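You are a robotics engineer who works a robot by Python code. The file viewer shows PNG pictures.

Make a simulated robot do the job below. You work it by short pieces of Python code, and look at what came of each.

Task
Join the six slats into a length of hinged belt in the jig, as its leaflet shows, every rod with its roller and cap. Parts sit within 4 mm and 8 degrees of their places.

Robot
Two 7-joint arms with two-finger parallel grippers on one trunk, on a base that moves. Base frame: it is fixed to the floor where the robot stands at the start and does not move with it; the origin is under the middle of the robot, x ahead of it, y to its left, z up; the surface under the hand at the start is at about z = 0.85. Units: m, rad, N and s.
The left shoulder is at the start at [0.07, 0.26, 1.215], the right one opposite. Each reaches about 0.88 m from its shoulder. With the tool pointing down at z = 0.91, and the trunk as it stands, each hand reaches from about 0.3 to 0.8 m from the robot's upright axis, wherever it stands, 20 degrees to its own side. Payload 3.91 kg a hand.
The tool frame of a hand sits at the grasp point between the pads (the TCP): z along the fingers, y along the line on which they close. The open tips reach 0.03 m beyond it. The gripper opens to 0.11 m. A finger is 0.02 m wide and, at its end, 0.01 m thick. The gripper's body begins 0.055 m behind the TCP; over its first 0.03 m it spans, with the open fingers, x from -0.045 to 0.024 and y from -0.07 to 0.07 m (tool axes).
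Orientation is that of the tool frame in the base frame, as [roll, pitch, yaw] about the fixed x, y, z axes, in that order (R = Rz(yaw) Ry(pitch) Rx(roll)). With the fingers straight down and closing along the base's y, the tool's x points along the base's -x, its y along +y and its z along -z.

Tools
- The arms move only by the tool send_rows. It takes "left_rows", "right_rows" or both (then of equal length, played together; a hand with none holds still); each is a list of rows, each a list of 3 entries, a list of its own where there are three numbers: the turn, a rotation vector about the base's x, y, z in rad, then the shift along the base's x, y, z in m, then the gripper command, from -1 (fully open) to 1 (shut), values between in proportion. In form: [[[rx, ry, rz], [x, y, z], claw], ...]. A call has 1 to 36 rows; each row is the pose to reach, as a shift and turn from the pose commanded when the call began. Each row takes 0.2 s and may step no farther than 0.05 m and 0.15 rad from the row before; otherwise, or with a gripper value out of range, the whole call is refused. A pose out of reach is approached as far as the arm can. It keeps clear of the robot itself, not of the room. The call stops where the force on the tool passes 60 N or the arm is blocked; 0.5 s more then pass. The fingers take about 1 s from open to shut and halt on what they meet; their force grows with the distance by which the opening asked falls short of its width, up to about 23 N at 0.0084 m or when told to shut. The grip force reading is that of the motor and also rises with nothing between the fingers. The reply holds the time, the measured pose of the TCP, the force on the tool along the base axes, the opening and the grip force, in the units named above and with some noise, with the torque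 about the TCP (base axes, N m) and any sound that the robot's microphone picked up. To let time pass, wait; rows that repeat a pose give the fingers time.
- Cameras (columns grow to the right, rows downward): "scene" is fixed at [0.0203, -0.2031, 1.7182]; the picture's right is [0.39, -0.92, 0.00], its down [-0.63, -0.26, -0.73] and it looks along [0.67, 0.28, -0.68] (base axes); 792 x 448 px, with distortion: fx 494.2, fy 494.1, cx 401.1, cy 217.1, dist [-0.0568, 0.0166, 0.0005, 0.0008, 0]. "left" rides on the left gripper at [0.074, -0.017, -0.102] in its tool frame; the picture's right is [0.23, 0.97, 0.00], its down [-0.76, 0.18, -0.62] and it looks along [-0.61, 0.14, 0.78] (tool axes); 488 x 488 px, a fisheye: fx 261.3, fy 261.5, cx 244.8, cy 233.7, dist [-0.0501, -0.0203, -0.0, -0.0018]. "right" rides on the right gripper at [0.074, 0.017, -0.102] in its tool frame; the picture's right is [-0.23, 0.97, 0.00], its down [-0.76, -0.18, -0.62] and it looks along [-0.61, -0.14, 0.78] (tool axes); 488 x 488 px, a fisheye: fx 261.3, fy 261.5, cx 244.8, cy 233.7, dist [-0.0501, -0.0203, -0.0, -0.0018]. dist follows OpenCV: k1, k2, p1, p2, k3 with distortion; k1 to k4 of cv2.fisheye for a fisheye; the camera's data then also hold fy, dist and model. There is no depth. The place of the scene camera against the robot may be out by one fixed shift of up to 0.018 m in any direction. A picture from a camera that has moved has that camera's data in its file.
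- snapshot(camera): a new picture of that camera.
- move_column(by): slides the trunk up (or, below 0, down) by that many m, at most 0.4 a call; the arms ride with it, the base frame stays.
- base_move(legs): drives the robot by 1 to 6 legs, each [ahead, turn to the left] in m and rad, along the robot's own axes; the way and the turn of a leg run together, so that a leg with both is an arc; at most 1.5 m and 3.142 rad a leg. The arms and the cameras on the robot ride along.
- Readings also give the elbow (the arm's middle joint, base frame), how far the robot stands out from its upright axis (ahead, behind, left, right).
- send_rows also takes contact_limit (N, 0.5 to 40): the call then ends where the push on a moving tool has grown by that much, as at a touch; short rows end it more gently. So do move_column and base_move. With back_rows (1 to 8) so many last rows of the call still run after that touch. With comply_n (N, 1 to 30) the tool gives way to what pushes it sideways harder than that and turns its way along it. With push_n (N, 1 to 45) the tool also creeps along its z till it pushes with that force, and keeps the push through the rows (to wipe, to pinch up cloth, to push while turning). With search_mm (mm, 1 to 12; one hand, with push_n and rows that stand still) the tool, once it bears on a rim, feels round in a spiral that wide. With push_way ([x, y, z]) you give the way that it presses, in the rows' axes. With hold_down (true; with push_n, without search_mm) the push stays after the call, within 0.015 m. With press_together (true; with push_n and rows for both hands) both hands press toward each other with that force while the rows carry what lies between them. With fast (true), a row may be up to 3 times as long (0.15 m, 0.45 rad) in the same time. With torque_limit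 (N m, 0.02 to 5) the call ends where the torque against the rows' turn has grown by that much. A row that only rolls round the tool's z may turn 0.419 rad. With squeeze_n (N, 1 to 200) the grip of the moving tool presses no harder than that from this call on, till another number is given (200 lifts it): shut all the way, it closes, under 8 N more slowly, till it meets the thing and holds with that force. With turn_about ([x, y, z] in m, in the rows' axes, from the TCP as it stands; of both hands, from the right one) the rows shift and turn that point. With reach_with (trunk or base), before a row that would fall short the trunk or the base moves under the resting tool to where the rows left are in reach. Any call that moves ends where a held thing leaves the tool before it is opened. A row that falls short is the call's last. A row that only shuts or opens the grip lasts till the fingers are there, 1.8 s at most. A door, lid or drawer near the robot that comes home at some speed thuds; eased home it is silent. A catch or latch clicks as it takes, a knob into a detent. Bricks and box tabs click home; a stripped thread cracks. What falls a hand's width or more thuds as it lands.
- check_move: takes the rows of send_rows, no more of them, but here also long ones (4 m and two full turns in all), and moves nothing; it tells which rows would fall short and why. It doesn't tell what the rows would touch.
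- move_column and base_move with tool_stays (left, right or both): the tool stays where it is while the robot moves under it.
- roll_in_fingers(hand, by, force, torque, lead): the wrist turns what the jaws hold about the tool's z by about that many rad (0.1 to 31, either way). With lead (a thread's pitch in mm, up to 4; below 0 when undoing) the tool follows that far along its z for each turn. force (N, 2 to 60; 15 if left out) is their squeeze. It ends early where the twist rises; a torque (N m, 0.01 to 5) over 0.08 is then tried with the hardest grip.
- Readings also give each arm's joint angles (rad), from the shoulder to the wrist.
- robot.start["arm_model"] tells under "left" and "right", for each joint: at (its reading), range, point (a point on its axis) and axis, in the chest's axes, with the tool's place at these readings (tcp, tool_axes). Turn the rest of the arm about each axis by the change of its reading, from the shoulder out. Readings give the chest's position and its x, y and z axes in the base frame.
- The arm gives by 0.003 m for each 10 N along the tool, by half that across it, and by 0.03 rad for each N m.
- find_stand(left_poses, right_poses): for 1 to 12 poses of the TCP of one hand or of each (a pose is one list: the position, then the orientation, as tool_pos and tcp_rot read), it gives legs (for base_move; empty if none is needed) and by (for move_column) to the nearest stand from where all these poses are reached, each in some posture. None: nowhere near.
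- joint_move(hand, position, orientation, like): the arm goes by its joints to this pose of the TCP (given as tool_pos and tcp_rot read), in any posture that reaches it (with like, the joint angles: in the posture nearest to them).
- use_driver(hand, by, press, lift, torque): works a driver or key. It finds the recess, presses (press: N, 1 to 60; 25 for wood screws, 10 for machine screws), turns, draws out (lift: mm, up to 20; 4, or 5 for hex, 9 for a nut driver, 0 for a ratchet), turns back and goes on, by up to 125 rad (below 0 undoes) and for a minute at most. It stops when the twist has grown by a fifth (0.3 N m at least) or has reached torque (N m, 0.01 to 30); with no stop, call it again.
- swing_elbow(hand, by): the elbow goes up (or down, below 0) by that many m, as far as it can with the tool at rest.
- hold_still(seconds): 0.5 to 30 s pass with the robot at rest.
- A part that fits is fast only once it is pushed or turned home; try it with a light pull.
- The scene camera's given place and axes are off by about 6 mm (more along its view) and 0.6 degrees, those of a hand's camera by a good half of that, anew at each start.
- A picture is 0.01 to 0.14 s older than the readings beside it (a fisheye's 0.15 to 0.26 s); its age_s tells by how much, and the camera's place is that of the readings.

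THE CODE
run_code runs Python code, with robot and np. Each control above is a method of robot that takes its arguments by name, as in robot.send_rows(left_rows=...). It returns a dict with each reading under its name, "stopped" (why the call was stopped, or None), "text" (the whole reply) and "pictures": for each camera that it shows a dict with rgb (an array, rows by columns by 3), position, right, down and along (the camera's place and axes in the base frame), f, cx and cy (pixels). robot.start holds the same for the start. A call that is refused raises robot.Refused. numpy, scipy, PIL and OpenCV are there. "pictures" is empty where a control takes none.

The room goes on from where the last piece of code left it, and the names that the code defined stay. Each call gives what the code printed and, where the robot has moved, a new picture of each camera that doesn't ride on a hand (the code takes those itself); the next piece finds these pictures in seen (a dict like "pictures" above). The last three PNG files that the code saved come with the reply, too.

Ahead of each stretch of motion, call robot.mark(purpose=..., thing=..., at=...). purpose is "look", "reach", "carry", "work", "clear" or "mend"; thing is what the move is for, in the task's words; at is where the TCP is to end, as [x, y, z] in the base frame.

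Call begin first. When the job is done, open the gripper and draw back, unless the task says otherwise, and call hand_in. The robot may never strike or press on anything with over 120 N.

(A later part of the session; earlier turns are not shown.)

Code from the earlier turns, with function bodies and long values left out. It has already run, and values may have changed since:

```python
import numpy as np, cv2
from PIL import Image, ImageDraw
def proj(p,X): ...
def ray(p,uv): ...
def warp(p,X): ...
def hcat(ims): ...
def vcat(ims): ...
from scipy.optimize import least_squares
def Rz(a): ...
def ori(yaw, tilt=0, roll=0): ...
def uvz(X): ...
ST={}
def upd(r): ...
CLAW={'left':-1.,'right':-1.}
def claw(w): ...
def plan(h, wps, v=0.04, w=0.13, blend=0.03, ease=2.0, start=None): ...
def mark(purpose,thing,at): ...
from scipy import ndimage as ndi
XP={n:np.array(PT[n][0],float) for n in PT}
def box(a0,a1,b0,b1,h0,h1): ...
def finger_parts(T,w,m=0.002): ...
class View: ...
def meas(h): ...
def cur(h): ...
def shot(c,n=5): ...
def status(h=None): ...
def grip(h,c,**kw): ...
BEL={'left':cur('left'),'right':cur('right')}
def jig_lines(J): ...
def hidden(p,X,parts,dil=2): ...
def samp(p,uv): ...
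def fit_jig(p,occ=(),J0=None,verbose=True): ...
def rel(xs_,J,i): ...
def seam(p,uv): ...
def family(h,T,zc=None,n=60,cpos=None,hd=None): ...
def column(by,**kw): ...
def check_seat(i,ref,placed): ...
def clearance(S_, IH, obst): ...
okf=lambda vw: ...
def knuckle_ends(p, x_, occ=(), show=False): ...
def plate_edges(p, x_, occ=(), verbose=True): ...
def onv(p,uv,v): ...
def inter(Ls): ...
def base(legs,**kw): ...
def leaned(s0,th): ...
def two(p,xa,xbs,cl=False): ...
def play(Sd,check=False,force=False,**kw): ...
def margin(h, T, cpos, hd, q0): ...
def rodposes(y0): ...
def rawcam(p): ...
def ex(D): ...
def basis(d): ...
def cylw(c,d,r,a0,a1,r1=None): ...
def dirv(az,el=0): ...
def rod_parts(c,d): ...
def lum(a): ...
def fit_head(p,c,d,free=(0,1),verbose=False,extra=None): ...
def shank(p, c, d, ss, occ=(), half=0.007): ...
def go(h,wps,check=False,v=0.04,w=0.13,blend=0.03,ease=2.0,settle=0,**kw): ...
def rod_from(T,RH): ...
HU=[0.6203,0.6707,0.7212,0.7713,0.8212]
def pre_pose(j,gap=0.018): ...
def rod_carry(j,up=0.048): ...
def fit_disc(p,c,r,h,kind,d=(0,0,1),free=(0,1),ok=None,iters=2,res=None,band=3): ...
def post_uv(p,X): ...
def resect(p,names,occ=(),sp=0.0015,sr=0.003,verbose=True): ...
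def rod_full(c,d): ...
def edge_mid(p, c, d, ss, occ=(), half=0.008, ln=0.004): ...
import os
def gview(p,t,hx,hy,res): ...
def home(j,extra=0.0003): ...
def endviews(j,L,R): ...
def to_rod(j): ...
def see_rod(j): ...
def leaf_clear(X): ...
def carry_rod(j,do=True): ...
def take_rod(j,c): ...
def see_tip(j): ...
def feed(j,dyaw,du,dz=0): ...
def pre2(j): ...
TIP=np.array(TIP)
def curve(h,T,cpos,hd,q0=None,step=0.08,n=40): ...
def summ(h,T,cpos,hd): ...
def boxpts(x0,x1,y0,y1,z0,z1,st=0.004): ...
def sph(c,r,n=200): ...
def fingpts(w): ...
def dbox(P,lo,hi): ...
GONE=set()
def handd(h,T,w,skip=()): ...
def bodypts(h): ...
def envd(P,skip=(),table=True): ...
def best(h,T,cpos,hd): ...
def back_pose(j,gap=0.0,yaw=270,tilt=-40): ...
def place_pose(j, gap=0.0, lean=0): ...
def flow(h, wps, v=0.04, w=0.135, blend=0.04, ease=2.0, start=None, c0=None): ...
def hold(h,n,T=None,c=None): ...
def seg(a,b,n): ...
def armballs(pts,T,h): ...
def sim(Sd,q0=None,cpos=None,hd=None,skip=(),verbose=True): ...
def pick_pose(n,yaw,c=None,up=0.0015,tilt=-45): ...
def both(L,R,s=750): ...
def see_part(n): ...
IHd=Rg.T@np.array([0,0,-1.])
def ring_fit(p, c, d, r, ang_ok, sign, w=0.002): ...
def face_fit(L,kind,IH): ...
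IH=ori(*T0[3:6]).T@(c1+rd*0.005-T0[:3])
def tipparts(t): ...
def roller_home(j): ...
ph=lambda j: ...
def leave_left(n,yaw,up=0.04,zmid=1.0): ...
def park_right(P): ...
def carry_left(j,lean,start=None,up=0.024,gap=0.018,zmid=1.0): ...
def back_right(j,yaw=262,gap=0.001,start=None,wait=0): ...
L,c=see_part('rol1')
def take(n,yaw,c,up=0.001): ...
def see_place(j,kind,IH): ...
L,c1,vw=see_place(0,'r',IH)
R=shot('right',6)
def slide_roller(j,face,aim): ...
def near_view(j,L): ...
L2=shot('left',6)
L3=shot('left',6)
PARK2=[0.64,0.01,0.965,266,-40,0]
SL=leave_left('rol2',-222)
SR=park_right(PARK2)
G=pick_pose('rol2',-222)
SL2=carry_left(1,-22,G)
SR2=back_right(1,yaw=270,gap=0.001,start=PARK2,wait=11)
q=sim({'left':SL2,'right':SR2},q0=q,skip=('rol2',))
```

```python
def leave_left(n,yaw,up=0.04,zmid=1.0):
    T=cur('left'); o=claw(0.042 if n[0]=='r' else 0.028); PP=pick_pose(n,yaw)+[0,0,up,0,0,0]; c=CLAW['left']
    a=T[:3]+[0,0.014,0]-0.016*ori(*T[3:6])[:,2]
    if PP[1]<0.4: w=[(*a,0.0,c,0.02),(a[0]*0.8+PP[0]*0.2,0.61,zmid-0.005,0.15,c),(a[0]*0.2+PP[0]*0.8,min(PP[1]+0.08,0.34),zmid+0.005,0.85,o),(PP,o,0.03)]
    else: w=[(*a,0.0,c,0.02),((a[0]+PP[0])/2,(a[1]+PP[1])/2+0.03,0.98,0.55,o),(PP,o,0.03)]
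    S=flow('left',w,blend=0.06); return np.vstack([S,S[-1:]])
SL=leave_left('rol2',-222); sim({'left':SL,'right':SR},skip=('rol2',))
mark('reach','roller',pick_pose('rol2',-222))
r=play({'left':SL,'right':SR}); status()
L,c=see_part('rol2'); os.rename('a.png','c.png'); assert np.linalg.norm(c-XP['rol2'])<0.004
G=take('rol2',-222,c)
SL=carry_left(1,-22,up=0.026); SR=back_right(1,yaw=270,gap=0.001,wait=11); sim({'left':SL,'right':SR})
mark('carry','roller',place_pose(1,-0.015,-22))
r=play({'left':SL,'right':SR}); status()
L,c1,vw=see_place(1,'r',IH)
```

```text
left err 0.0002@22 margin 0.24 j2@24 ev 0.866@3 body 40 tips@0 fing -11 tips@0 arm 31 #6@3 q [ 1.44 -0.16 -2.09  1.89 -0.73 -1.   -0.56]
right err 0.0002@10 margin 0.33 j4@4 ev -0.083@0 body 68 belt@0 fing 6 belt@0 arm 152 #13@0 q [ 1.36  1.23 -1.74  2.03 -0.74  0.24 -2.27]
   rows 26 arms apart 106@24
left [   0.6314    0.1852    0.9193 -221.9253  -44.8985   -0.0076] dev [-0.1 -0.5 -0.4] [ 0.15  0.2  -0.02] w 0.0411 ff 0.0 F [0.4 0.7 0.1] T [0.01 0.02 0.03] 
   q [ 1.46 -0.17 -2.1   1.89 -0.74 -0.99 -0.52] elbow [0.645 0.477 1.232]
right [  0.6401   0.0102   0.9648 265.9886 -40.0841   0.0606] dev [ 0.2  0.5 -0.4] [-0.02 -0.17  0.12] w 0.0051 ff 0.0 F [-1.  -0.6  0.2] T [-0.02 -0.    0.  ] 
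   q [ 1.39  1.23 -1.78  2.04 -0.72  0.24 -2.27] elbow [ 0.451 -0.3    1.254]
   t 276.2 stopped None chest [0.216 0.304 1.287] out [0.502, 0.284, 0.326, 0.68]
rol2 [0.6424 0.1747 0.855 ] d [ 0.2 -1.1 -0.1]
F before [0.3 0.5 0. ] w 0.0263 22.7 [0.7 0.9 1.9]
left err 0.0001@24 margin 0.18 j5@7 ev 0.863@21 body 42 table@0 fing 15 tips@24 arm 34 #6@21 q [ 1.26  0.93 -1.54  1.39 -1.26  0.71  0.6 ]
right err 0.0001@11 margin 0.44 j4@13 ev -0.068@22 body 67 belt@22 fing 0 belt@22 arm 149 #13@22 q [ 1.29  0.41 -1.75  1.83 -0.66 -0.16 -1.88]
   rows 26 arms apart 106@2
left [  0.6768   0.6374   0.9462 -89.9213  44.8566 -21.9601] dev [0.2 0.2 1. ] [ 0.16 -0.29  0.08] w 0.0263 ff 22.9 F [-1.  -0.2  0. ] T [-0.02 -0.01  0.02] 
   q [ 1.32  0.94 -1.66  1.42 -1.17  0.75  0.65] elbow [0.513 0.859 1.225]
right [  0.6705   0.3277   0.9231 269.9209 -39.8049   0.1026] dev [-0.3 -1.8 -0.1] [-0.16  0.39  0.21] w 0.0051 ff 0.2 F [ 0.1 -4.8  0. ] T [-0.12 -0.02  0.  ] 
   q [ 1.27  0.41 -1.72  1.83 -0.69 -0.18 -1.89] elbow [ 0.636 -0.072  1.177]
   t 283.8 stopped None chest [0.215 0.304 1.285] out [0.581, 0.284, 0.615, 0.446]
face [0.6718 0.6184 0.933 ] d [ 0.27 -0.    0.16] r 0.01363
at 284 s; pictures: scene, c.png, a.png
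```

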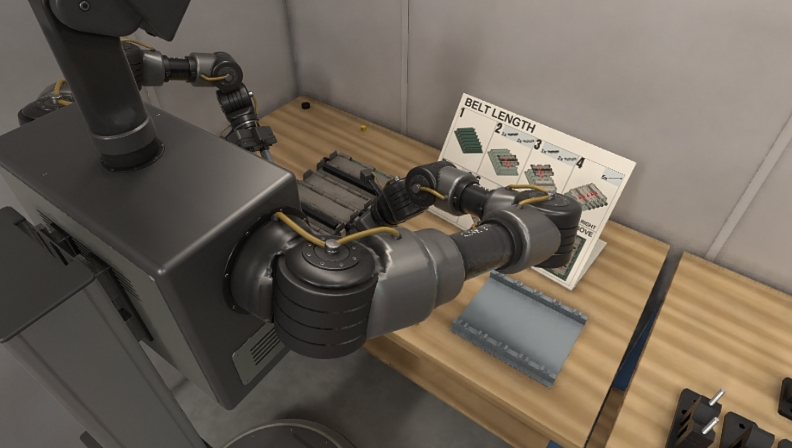

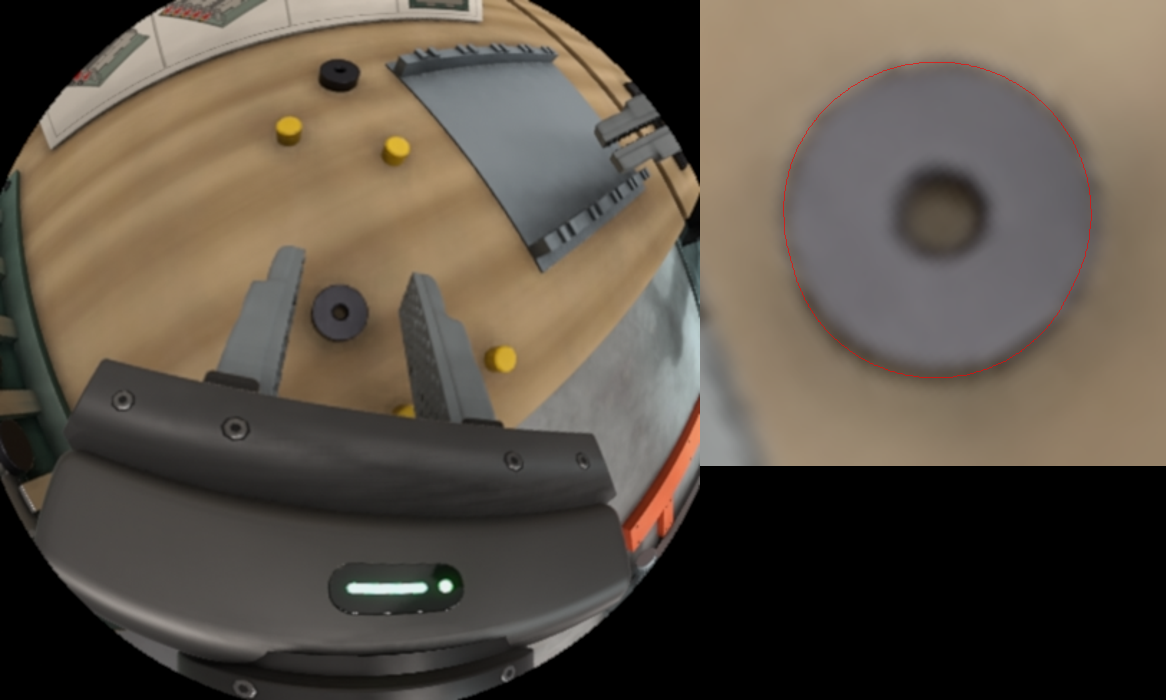

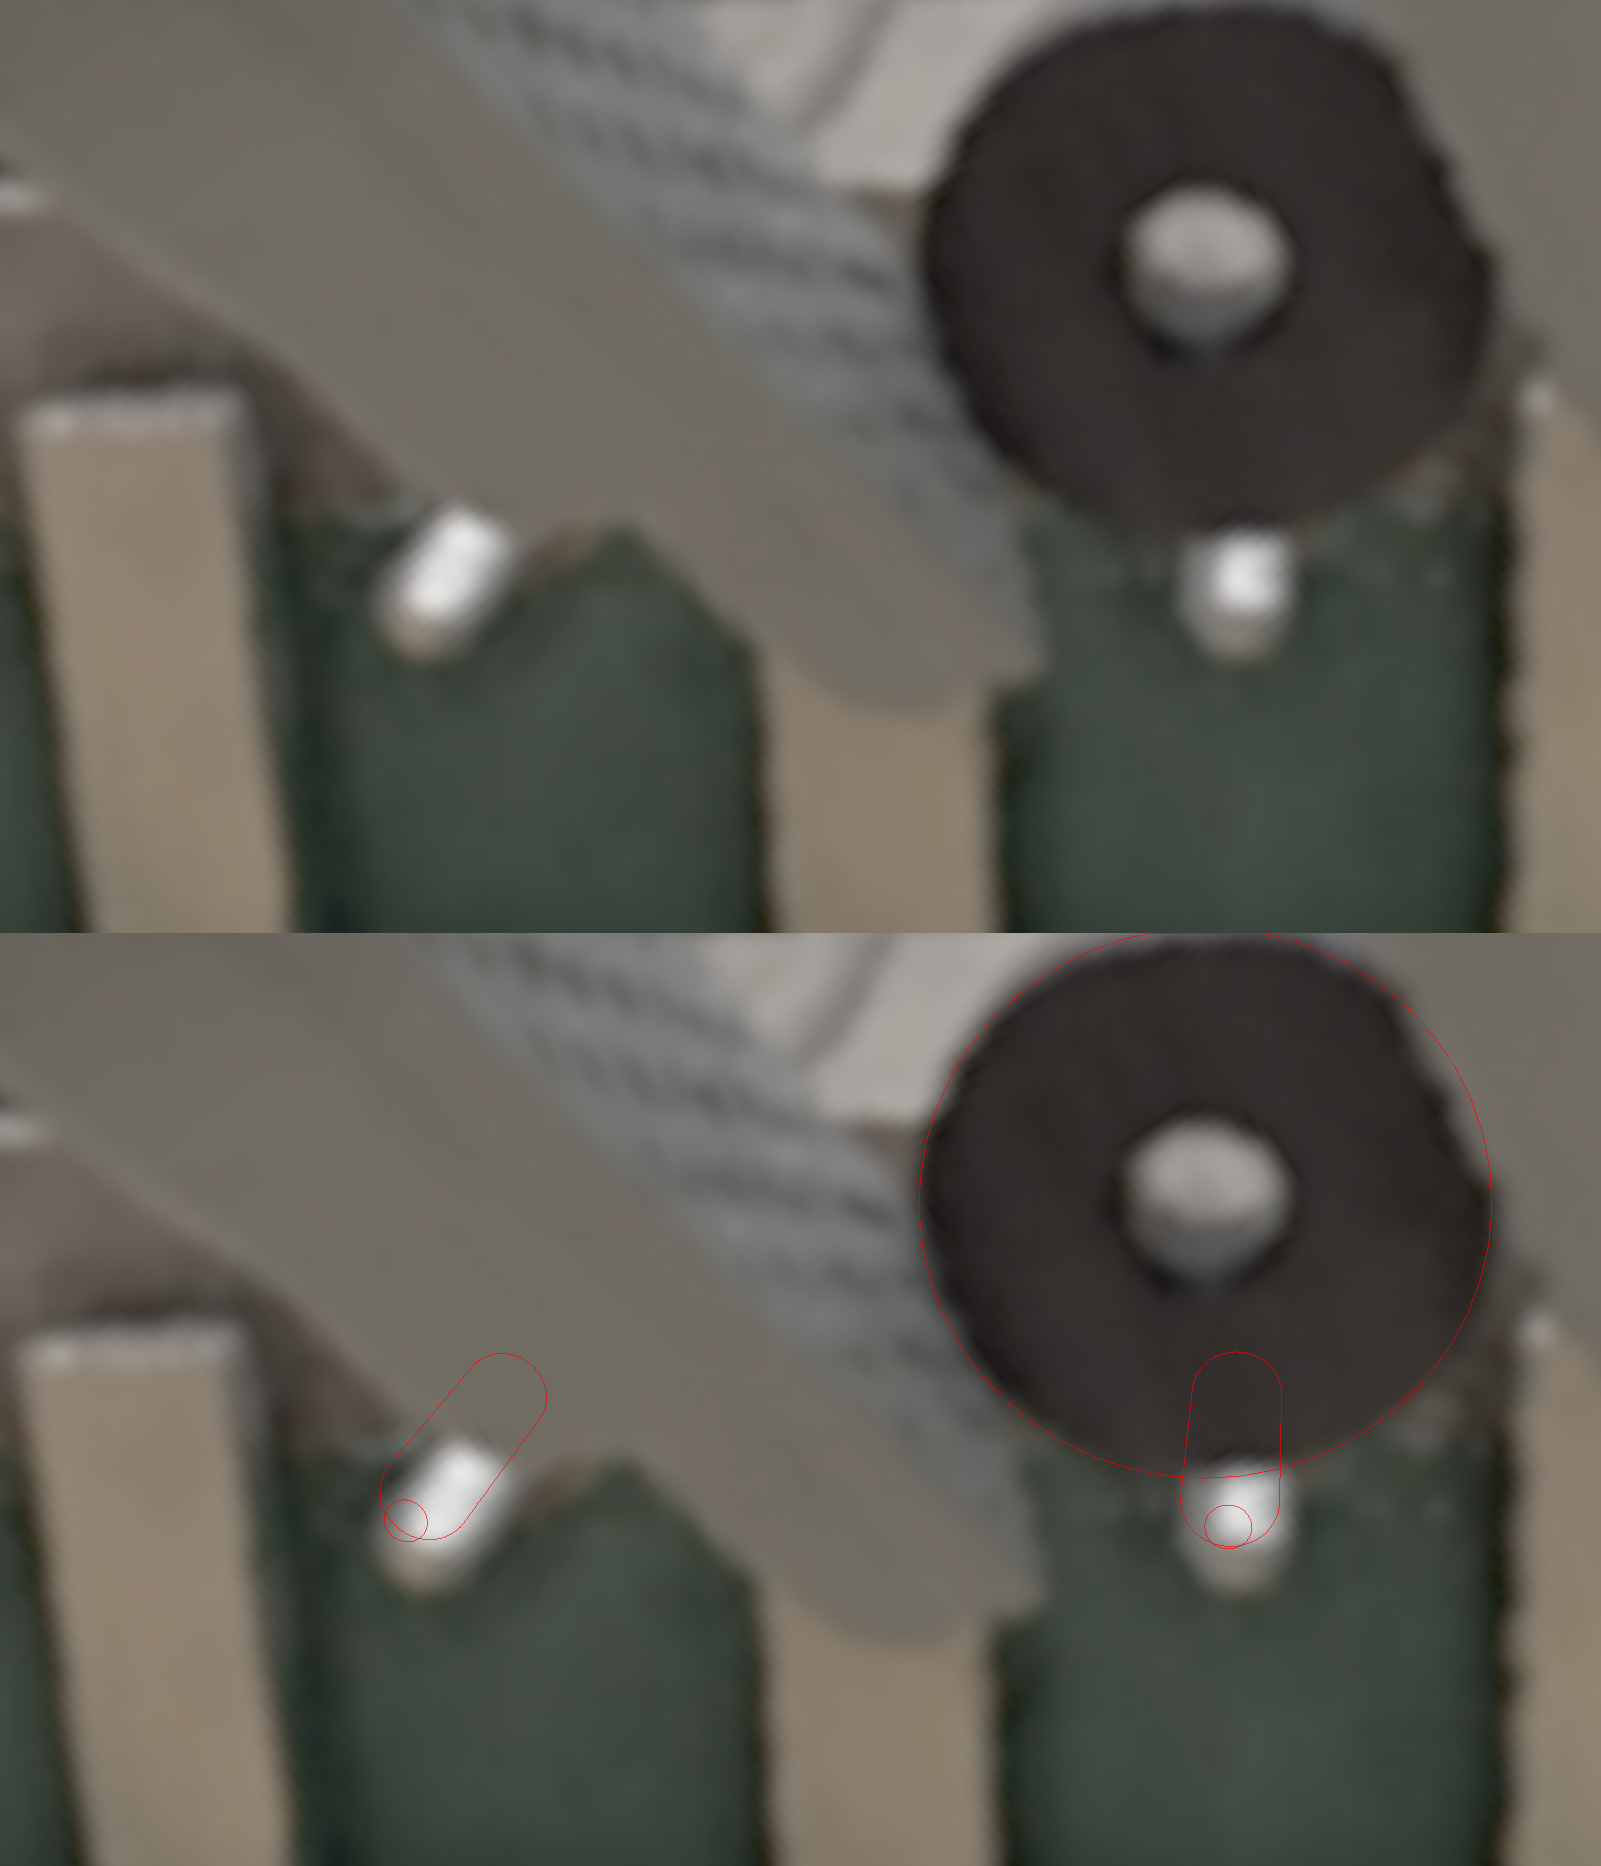

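```python
def post_fix(L,show=False):
    # shift of the camera from the left posts' outer faces and the base plate's edge
    occ=finger_parts(L['tool'],L['w'],0.003); Rt=ori(*L['tool'][3:6]); occ.append(cylw(L['tool'][:3]+Rt@IH,Rt@IHd,0.016,-0.008,0.008))
    g=np.arange(-0.004,0.00401,0.0001); obs=[]
    for i in range(6):
        P=XP['postL%d'%i]; vf=0.5738
        for z in (0.872,0.882,0.892):
            for s in (-1,1):
                X=np.array([P[0]+s*0.007,vf,z]); pts=X+g[:,None]*[s,0,0]
                if hidden(L,pts[::20],occ,1).any(): continue
                a=np.mean([samp(L,proj(L,pts+[0,0,dz])) for dz in(-0.002,0,0.002)],0); t=a[:,0]-a[:,1]*0.9
                if t[:15].mean()-t[-15:].mean()<6: continue
                gr=-ndi.gaussian_filter1d(t,4,order=1); obs.append((X,proj(L,pts[gr.argmax()]),np.array([1.,0,0]),'u%d'%i))
        X=np.array([P[0],vf,0.9147]); pts=X+g[:,None]*[0,0,1]
        if not hidden(L,np.vstack([pts[::20]+[d,0,0] for d in(-0.004,0.004)]),occ,1).any():
            a=np.mean([samp(L,proj(L,pts+[d,0,0])) for d in np.linspace(-0.004,0.004,7)],0); gr=ndi.gaussian_filter1d(a[:,2],3,order=1)
            if gr.max()>0.6: obs.append((X,proj(L,pts[gr.argmax()]),np.array([0,0,1.]),'z%d'%i))
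    def f(x):
        q=dict(L); q['position']=L['position']+x; o=[]
        for X,uv,n,_ in obs:
            r=ray(q,uv); Y=q['position']+r*(X[1]-q['position'][1])/r[1]; o.append((Y-X)@n/2e-4)
        return np.r_[o,x/0.003]
    s=least_squares(f,np.zeros(3),loss='soft_l1',x_scale=1e-3)
    print('camera shift',np.round(s.x*1e3,2),len(obs),{o[3]:round(e*0.2,1) for o,e in zip(obs,s.fun)})
    return s.x
x=post_fix(L); x=post_fix(L2); x=post_fix(L3)
```

```text
camera shift [-0.61 -2.48  0.  ] 32 {'u0': np.float64(0.4), 'u1': np.float64(0.4), 'u2': np.float64(-1.0), 'u3': np.float64(-0.6), 'u4': np.float64(0.6), 'u5': np.float64(0.3)}
camera shift [ 0.1  -0.53  0.  ] 9 {'u0': np.float64(0.2), 'u2': np.float64(0.2), 'u3': np.float64(-0.3)}
camera shift [-0.61  0.54  0.  ] 13 {'u0': np.float64(0.1), 'u1': np.float64(0.4), 'u2': np.float64(-0.0), 'u3': np.float64(-0.1)}
at 284 s; pictures: none, as the robot has not moved
```

```python
posts=[box(XP['postL%d'%i][0]-0.007,XP['postL%d'%i][0]+0.007,0.5695,0.5737,0.858,0.9147) for i in range(6)]
rods=sum([tipparts(t) for t in TIP],[])
def wide(p):
    us=np.arange(0.87,0.57,-0.0002); zs=np.arange(0.935,0.845,-0.0002); X=np.stack(np.broadcast_arrays(us[None,:],0.5737,zs[:,None]),-1); a=warp(p,X); a=(255*(a/255.)**(1/1.9)).astype(np.uint8)
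    im=Image.fromarray(a); d=ImageDraw.Draw(im)
    for i in range(6):
        u=XP['postL%d'%i][0]; d.rectangle([(0.87-u-0.007)/0.0002,(0.935-0.9147)/0.0002,(0.87-u+0.007)/0.0002,(0.935-0.858)/0.0002],outline=(255,0,0))
    return im
vcat([wide(L),wide(L2),wide(L3)]).save('a.png')
```

```text
at 284 s; pictures: a.png
```

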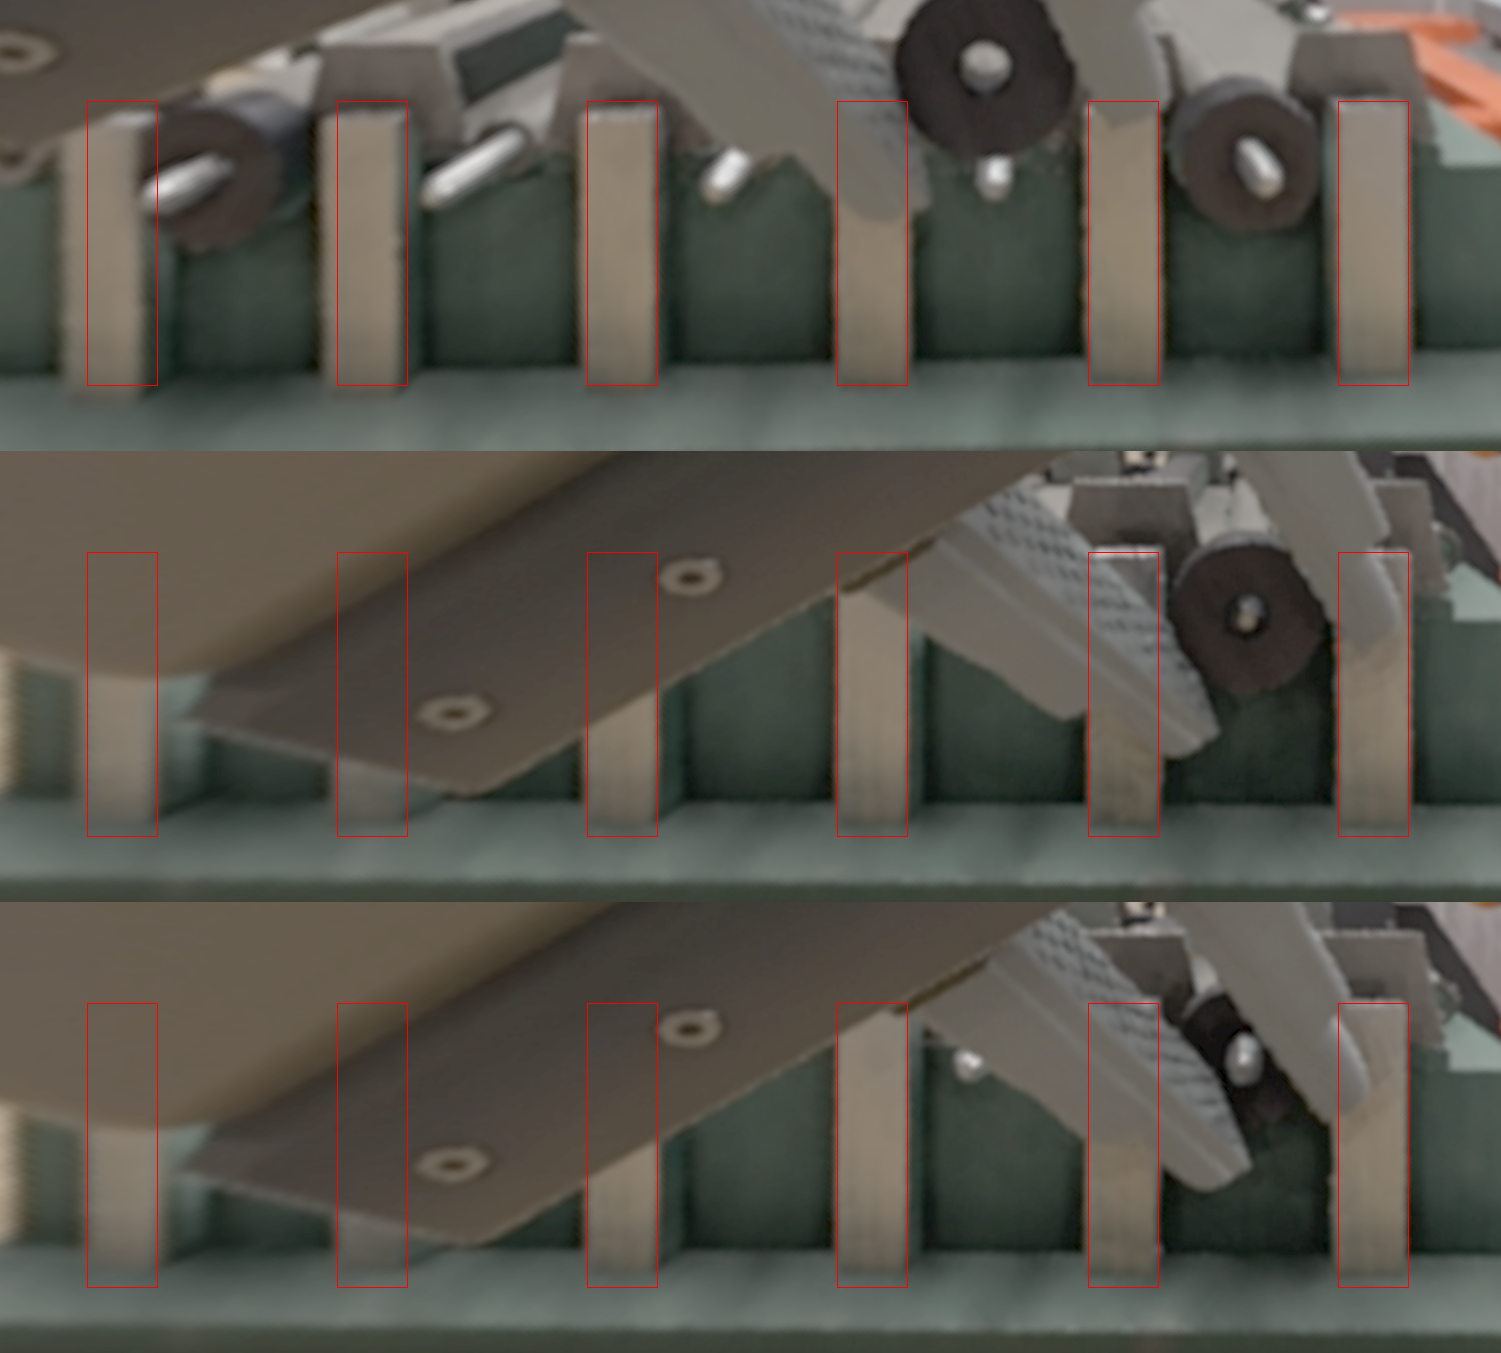

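```python
upd(robot.hold_still(seconds=0.5)); print(meas('left')-BEL['left'])
Lo=L; L,c1,vw=see_place(1,'r',IH); post_fix(L)
vcat([wide(Lo),wide(L)]).save('b.png')
```

```text
[ 0.0002 -0.      0.0005  0.0197 -0.2031  0.107 ]
face [0.6719 0.6184 0.933 ] d [ 0.34 -0.    0.16] r 0.01362
camera shift [ 0.25 -0.71  0.48] 34 {'u0': np.float64(0.3), 'z0': np.float64(-0.0), 'u1': np.float64(0.7), 'u2': np.float64(-0.3), 'u3': np.float64(0.5), 'u4': np.float64(0.3), 'u5': np.float64(0.2)}
at 284 s; pictures: scene, a.png, b.png
```

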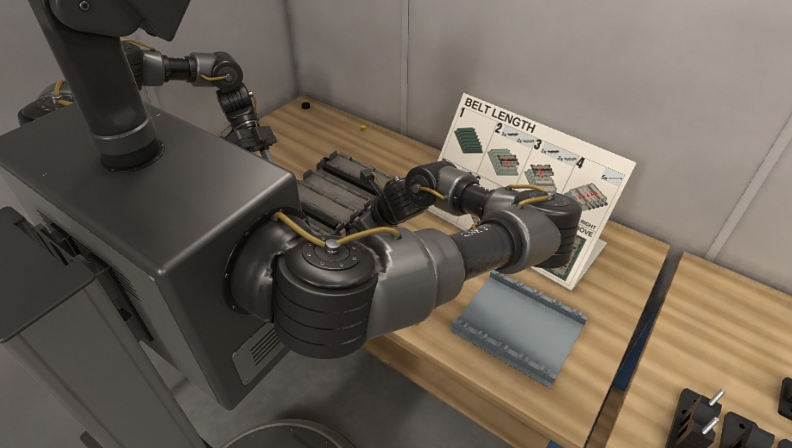

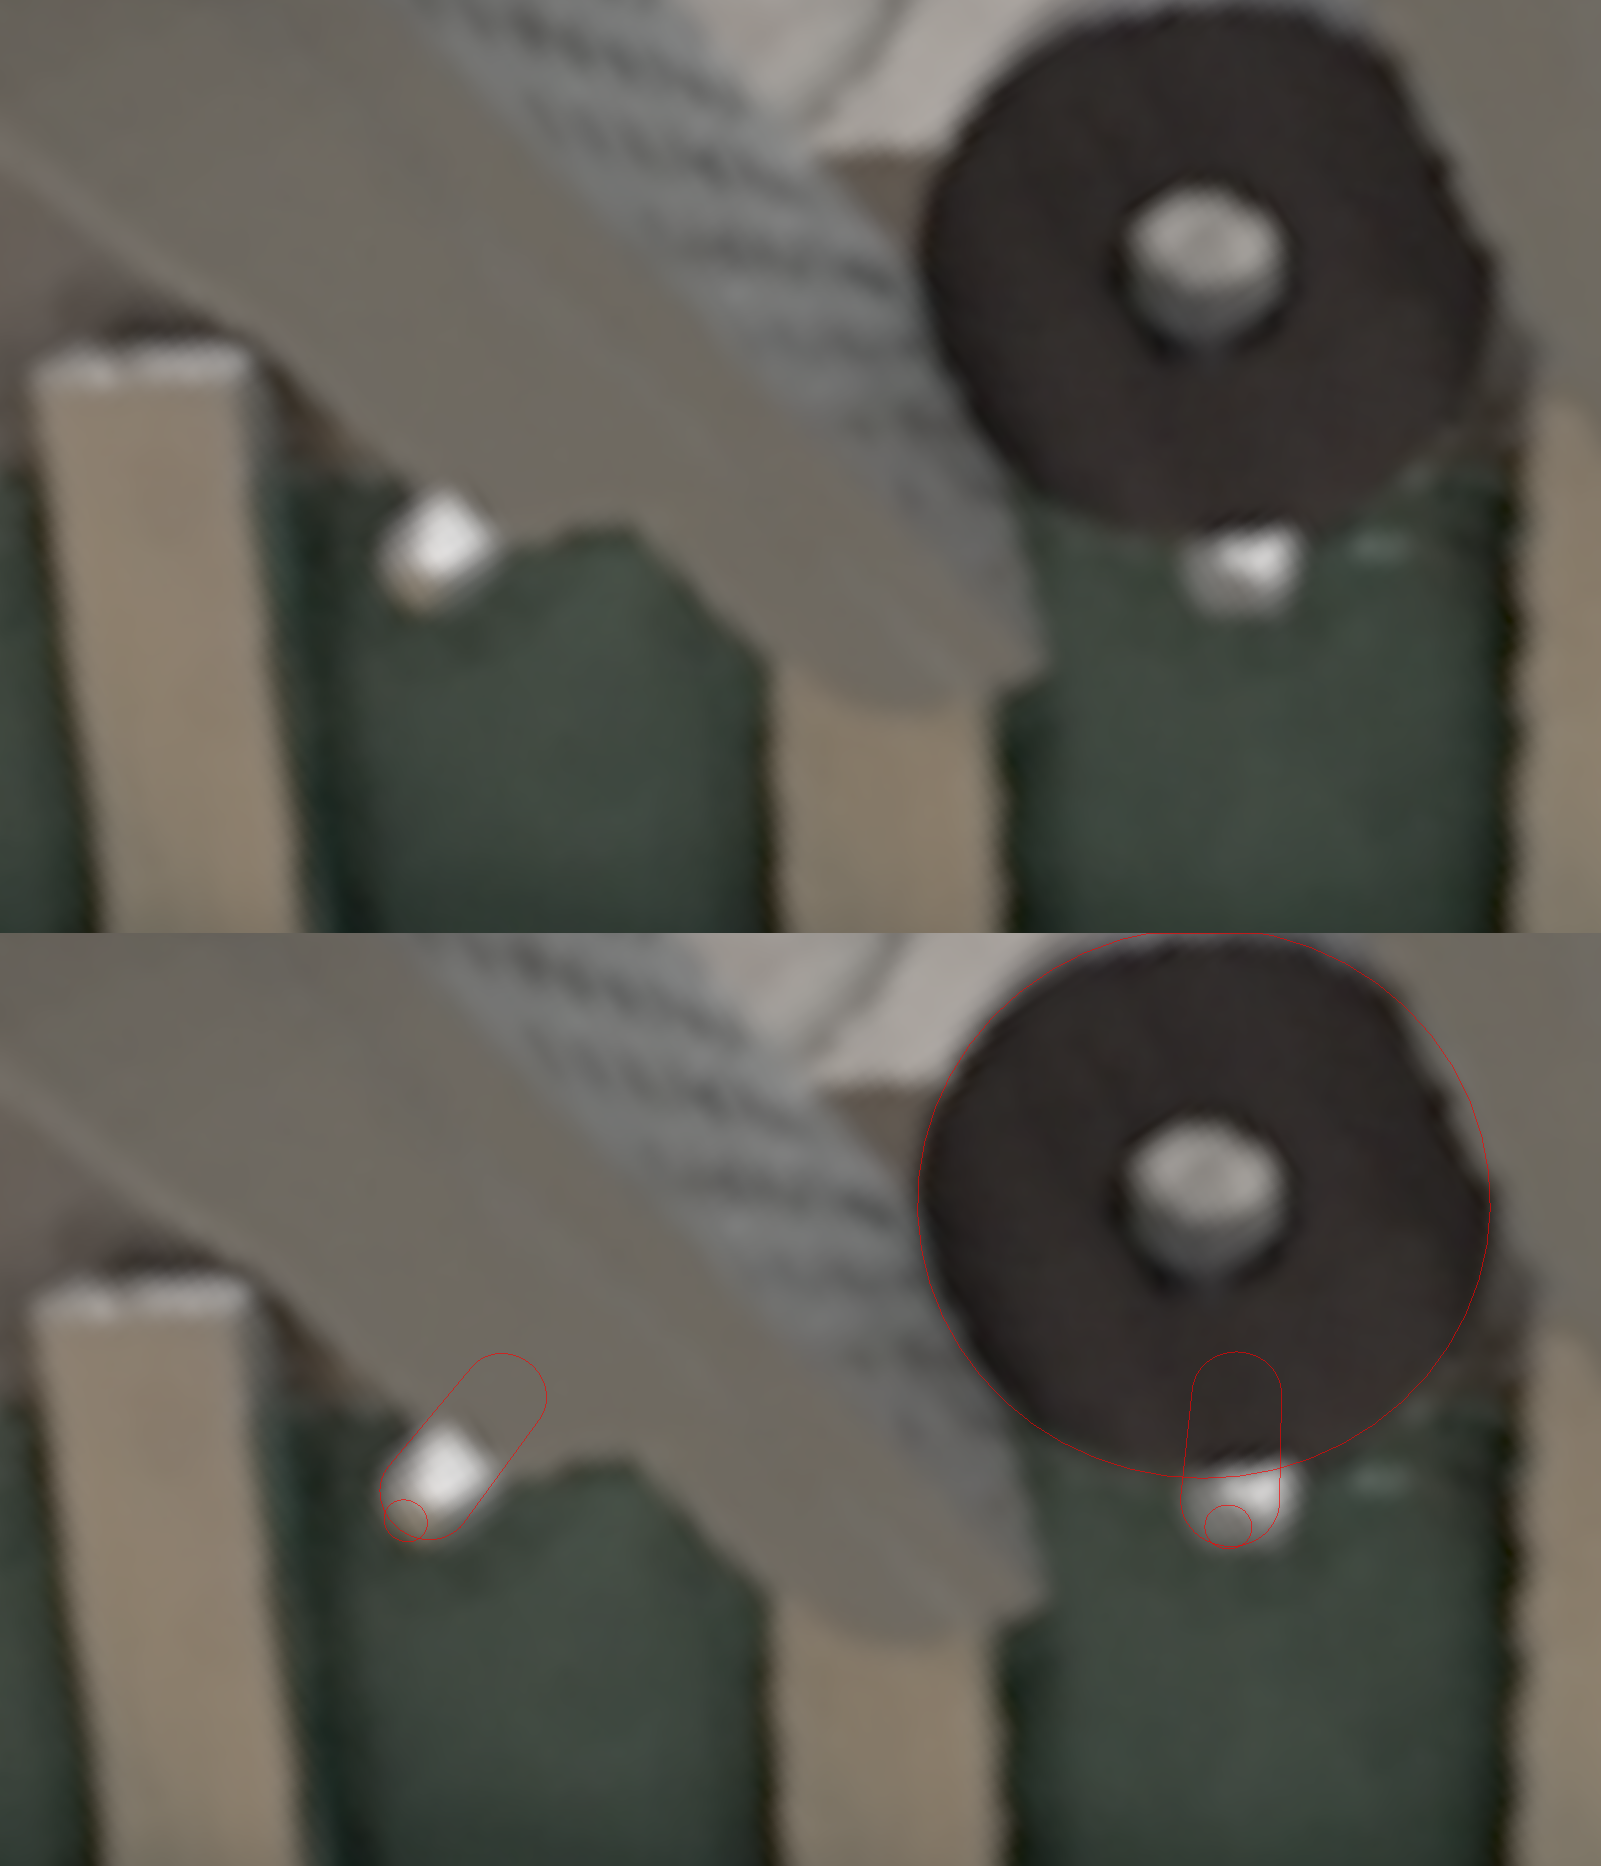

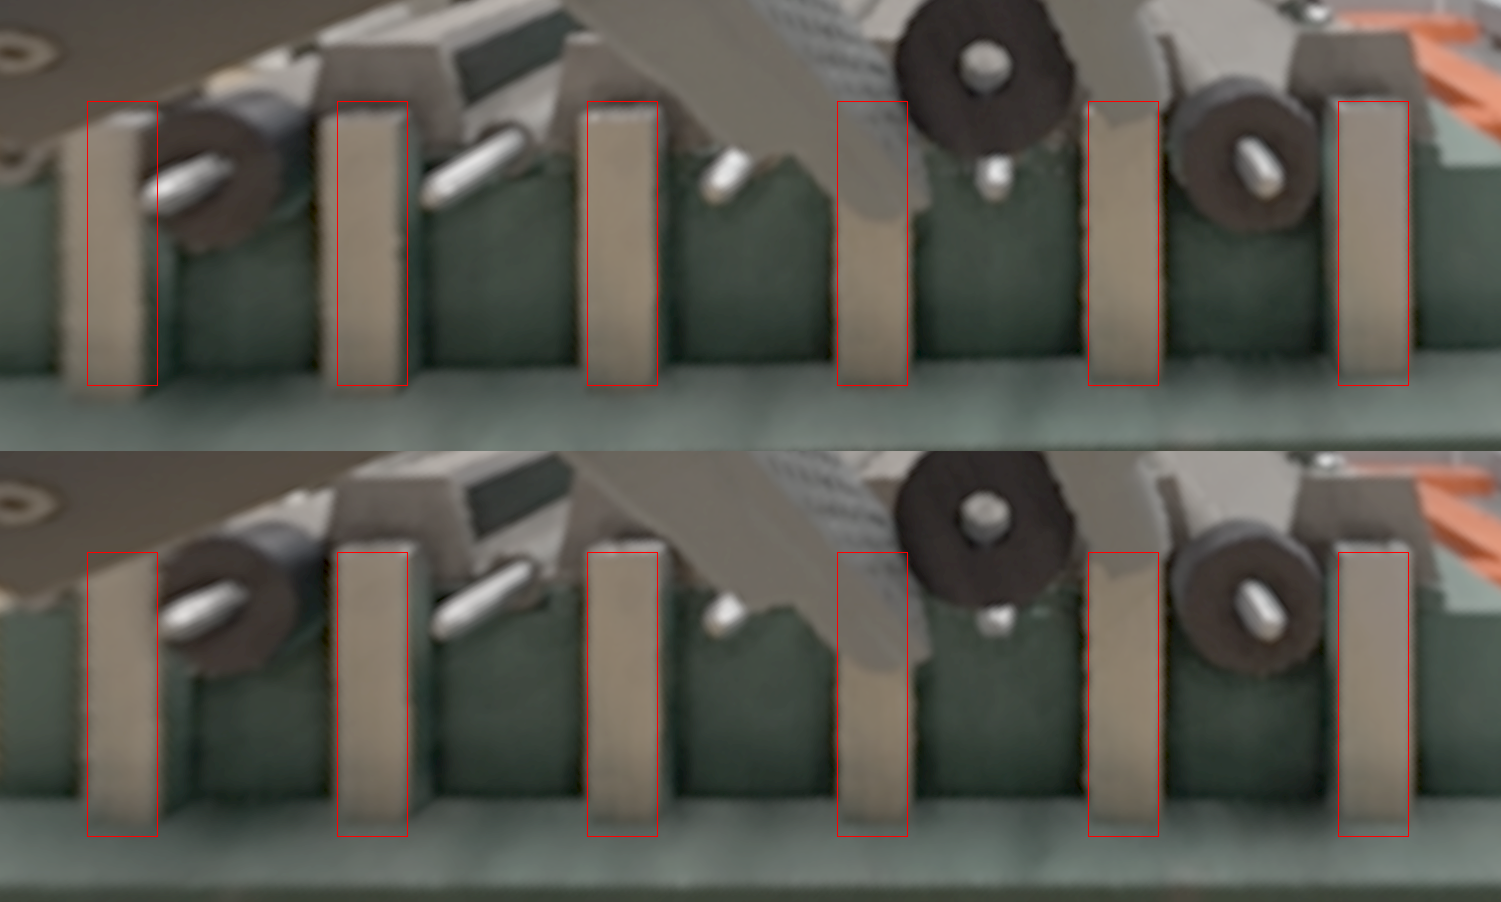

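```python
r=slide_roller(1,c1,(0.6708,0.9064)); L2=shot('left',6)
if not r['stopped']:
    r=roller_home(1)
L3=shot('left',6); hcat([near_view(1,L2),near_view(1,L3)]).save('a.png')
```

```text
left [  0.6757   0.6042   0.9196 -89.9213  44.8566 -21.9601] dev [ 0.2 -0.2 -1.1] [-0.07 -0.01 -0.39] w 0.0263 ff 22.8 F [-0.   0.2 -1.1] T [ 0.07 -0.01 -0.02] 
   q [ 1.25  0.88 -1.63  1.43 -1.1   0.69  0.7 ] elbow [0.523 0.843 1.198]
right [  0.6705   0.3277   0.9231 269.9209 -39.8049   0.1026] dev [-0.3 -1.8 -0.1] [-0.16  0.39  0.21] w 0.0051 ff 0.1 F [-0.7 -4.3  0.6] T [-0.05 -0.01 -0.01] 
   q [ 1.27  0.41 -1.72  1.83 -0.69 -0.18 -1.89] elbow [ 0.636 -0.072  1.177]
   t 287.0 stopped None chest [0.215 0.303 1.286] out [0.581, 0.284, 0.603, 0.446]
STOPPED stopped in row 5 (left hand): the force on the tool changed by as much as was asked; the commanded pose now lies on the row's line, as far along as the tool got
stopped in row 5 (left hand): the force on the tool changed by as much as was asked; the commanded pose now lies on the row's line, as far along as the tool got
left [  0.6761   0.6058   0.9193 -89.986   44.9703 -22.2003] dev [ 0.4  1.3 -0.3] [-0.06  0.11 -0.24] w 0.0134 ff 0.1 F [ 0.6 -0.6  0.1] T [0.02 0.01 0.02] 
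   q [ 1.24  0.89 -1.62  1.43 -1.1   0.69  0.7 ] elbow [0.524 0.844 1.203]
   t 291.1 stopped stopped in row 5 (left hand): the force on the tool changed by as much as was asked; the commanded pose now lies on the row's line, as far along as the tool got chest [0.216 0.304 1.286] out [0.581, 0.284, 0.604, 0.446]
at 291 s; pictures: scene, a.png
```

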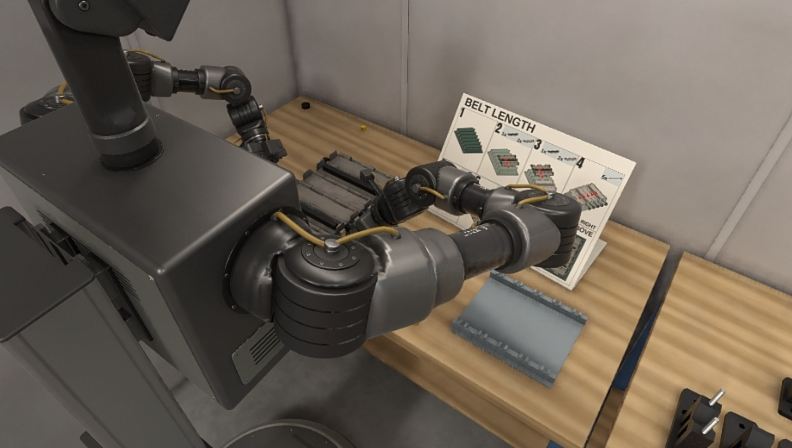

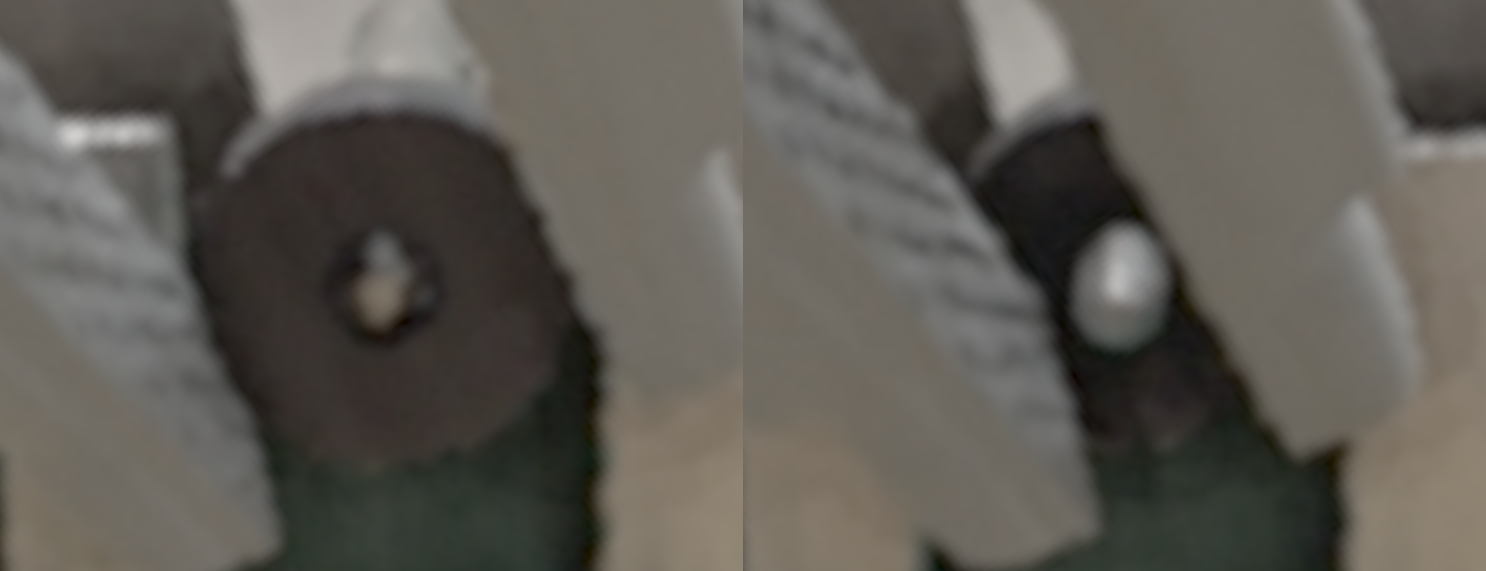

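```python
def carry_left(j,lean,start=None,up=0.027,gap=0.018,zmid=1.0):
    G=cur('left') if start is None else start; PL=place_pose(j,gap,lean)+[0,0,up,0,0,0]
    if G[1]<0.4: w=[(G[0],G[1],0.93,0.0,1,0.025),(G[0]*0.8+PL[0]*0.2,G[1]+0.03,zmid,0.15,1),(G[0]*0.1+PL[0]*0.9,0.63,zmid+0.005,0.95,1),(PL,1,0.02)]
    else: w=[(G[0],G[1],0.92,0.02,1,0.025),(G[0]*0.25+PL[0]*0.75,G[1]*0.25+PL[1]*0.75+0.015,0.985,0.9,1),(PL,1,0.02)]
    S=flow('left',w,blend=0.06,start=G,c0=1); return np.vstack([S,S[-1:],S[-1:]])
C0=uvz(ST['chest position']); HD0=np.degrees(ST['robot x, y, heading'][2])+12.6; DH=-12-HD0; print(C0,HD0,DH)
def unturn(P): P=np.array(P,float); Q=P.copy(); Q[:3]=C0+Rz(np.radians(-DH))@(P[:3]-C0); Q[3]-=DH; return Q
YP=-228; PP=pick_pose('rol3',YP)+[0,0,0.045,0,0,0]; PQ=unturn(PP); PARK3=np.array([0.63,-0.04,0.965,262,-40,0]); print(PQ,unturn(PARK3))
T=cur('left'); c_=CLAW['left']; a=T[:3]+[0,0.014,0]-0.016*ori(*T[3:6])[:,2]; O3=claw(0.038)
SL=flow('left',[(*a,0,c_,0.02),(0.70,0.61,0.995,0.15,c_),(0.78,0.32,1.005,0.88,O3),(PQ,O3,0.03)],blend=0.06); SR=park_right(unturn(PARK3))
q=sim({'left':SL,'right':SR}); print(play({'left':SL,'right':SR},check=True)['text'])
for k in np.linspace(0,1,5):
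    Q=PQ.copy(); Q[:3]=C0+Rz(np.radians(DH*k))@(PQ[:3]-C0); Q[3]+=DH*k; print(handd('left',Q,0.038))
G=pick_pose('rol3',YP); print(handd('left',G,0.038,('rol3',)))
SL2=carry_left(2,-8,G); SR2=back_right(2,yaw=270,gap=0.0025,start=PARK3,wait=11)
q=sim({'left':SL2,'right':SR2},q0=q,hd=-12,skip=('rol3',)); print(len(SL2),len(SR2)); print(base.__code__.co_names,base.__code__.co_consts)
```

```text
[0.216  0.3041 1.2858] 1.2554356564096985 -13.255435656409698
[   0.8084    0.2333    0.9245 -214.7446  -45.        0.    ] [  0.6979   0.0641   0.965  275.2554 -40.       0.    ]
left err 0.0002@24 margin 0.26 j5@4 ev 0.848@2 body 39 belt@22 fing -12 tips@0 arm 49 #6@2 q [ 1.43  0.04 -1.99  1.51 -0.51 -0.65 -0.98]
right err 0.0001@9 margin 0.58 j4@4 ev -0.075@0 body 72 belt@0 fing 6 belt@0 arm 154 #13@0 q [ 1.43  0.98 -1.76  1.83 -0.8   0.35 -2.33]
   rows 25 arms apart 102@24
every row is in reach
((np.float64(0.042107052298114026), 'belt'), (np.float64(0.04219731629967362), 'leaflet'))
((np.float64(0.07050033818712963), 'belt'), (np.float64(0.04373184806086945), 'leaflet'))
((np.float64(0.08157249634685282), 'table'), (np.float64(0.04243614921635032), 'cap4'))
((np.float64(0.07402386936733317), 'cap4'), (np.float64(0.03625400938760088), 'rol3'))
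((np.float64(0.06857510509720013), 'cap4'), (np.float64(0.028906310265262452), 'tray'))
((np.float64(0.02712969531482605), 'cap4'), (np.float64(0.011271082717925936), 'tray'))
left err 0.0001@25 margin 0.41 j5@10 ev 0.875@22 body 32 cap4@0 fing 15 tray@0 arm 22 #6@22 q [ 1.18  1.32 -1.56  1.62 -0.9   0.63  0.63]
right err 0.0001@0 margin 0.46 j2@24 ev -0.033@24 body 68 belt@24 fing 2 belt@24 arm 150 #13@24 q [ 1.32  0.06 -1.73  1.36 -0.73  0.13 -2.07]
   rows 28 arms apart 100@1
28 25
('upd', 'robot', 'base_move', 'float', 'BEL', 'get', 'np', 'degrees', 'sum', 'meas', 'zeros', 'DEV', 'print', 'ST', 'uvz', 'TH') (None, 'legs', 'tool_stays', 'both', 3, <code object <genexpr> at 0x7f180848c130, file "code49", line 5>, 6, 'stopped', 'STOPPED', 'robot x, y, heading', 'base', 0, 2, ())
at 291 s; pictures: scene
```

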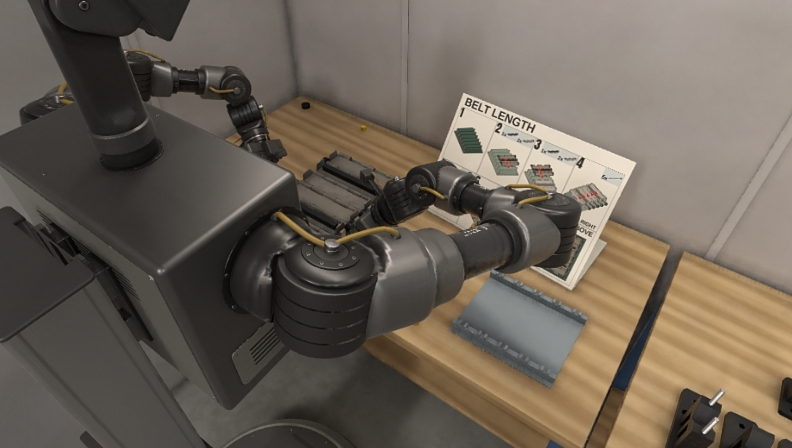

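```python
mark('reach','roller',G)
r=play({'left':SL,'right':SR}); assert not r['stopped']
r=base([[0,np.radians(DH)]]); upd(robot.hold_still(seconds=0.5))
for h in('left','right'): BEL[h]=(BEL[h]+meas(h)+meas(h))/3
status(); print(PP)
L,c=see_part('rol3')
```

```text
base [0.2162 0.3016] -12.438255647216975
left [   0.7764    0.0973    0.9239 -228.1736  -45.1479    0.0662] dev [0. 0. 0.] [0. 0. 0.] w 0.0377 ff 0.1 F [ 0.3 -0.4  0.3] T [-0.04  0.   -0.02] 
   q [ 1.43  0.05 -1.99  1.51 -0.5  -0.65 -0.99] elbow [0.702 0.455 1.219]
right [  0.6291  -0.042    0.9648 261.584  -39.835   -0.0451] dev [0. 0. 0.] [0. 0. 0.] w 0.0051 ff 0.0 F [-0.4  0.2 -0.1] T [ 0.01 -0.01 -0.05] 
   q [ 1.42  0.98 -1.75  1.82 -0.81  0.34 -2.33] elbow [ 0.392 -0.303  1.245]
   t 299.0 stopped None chest [0.215 0.303 1.288] out [0.632, 0.284, 0.329, 0.632]
[   0.7764    0.0994    0.9245 -228.      -45.        0.    ]
rol3 [0.7853 0.0867 0.855 ] d [-0.8 -1.9  0. ]
at 299 s; pictures: scene, a.png
```

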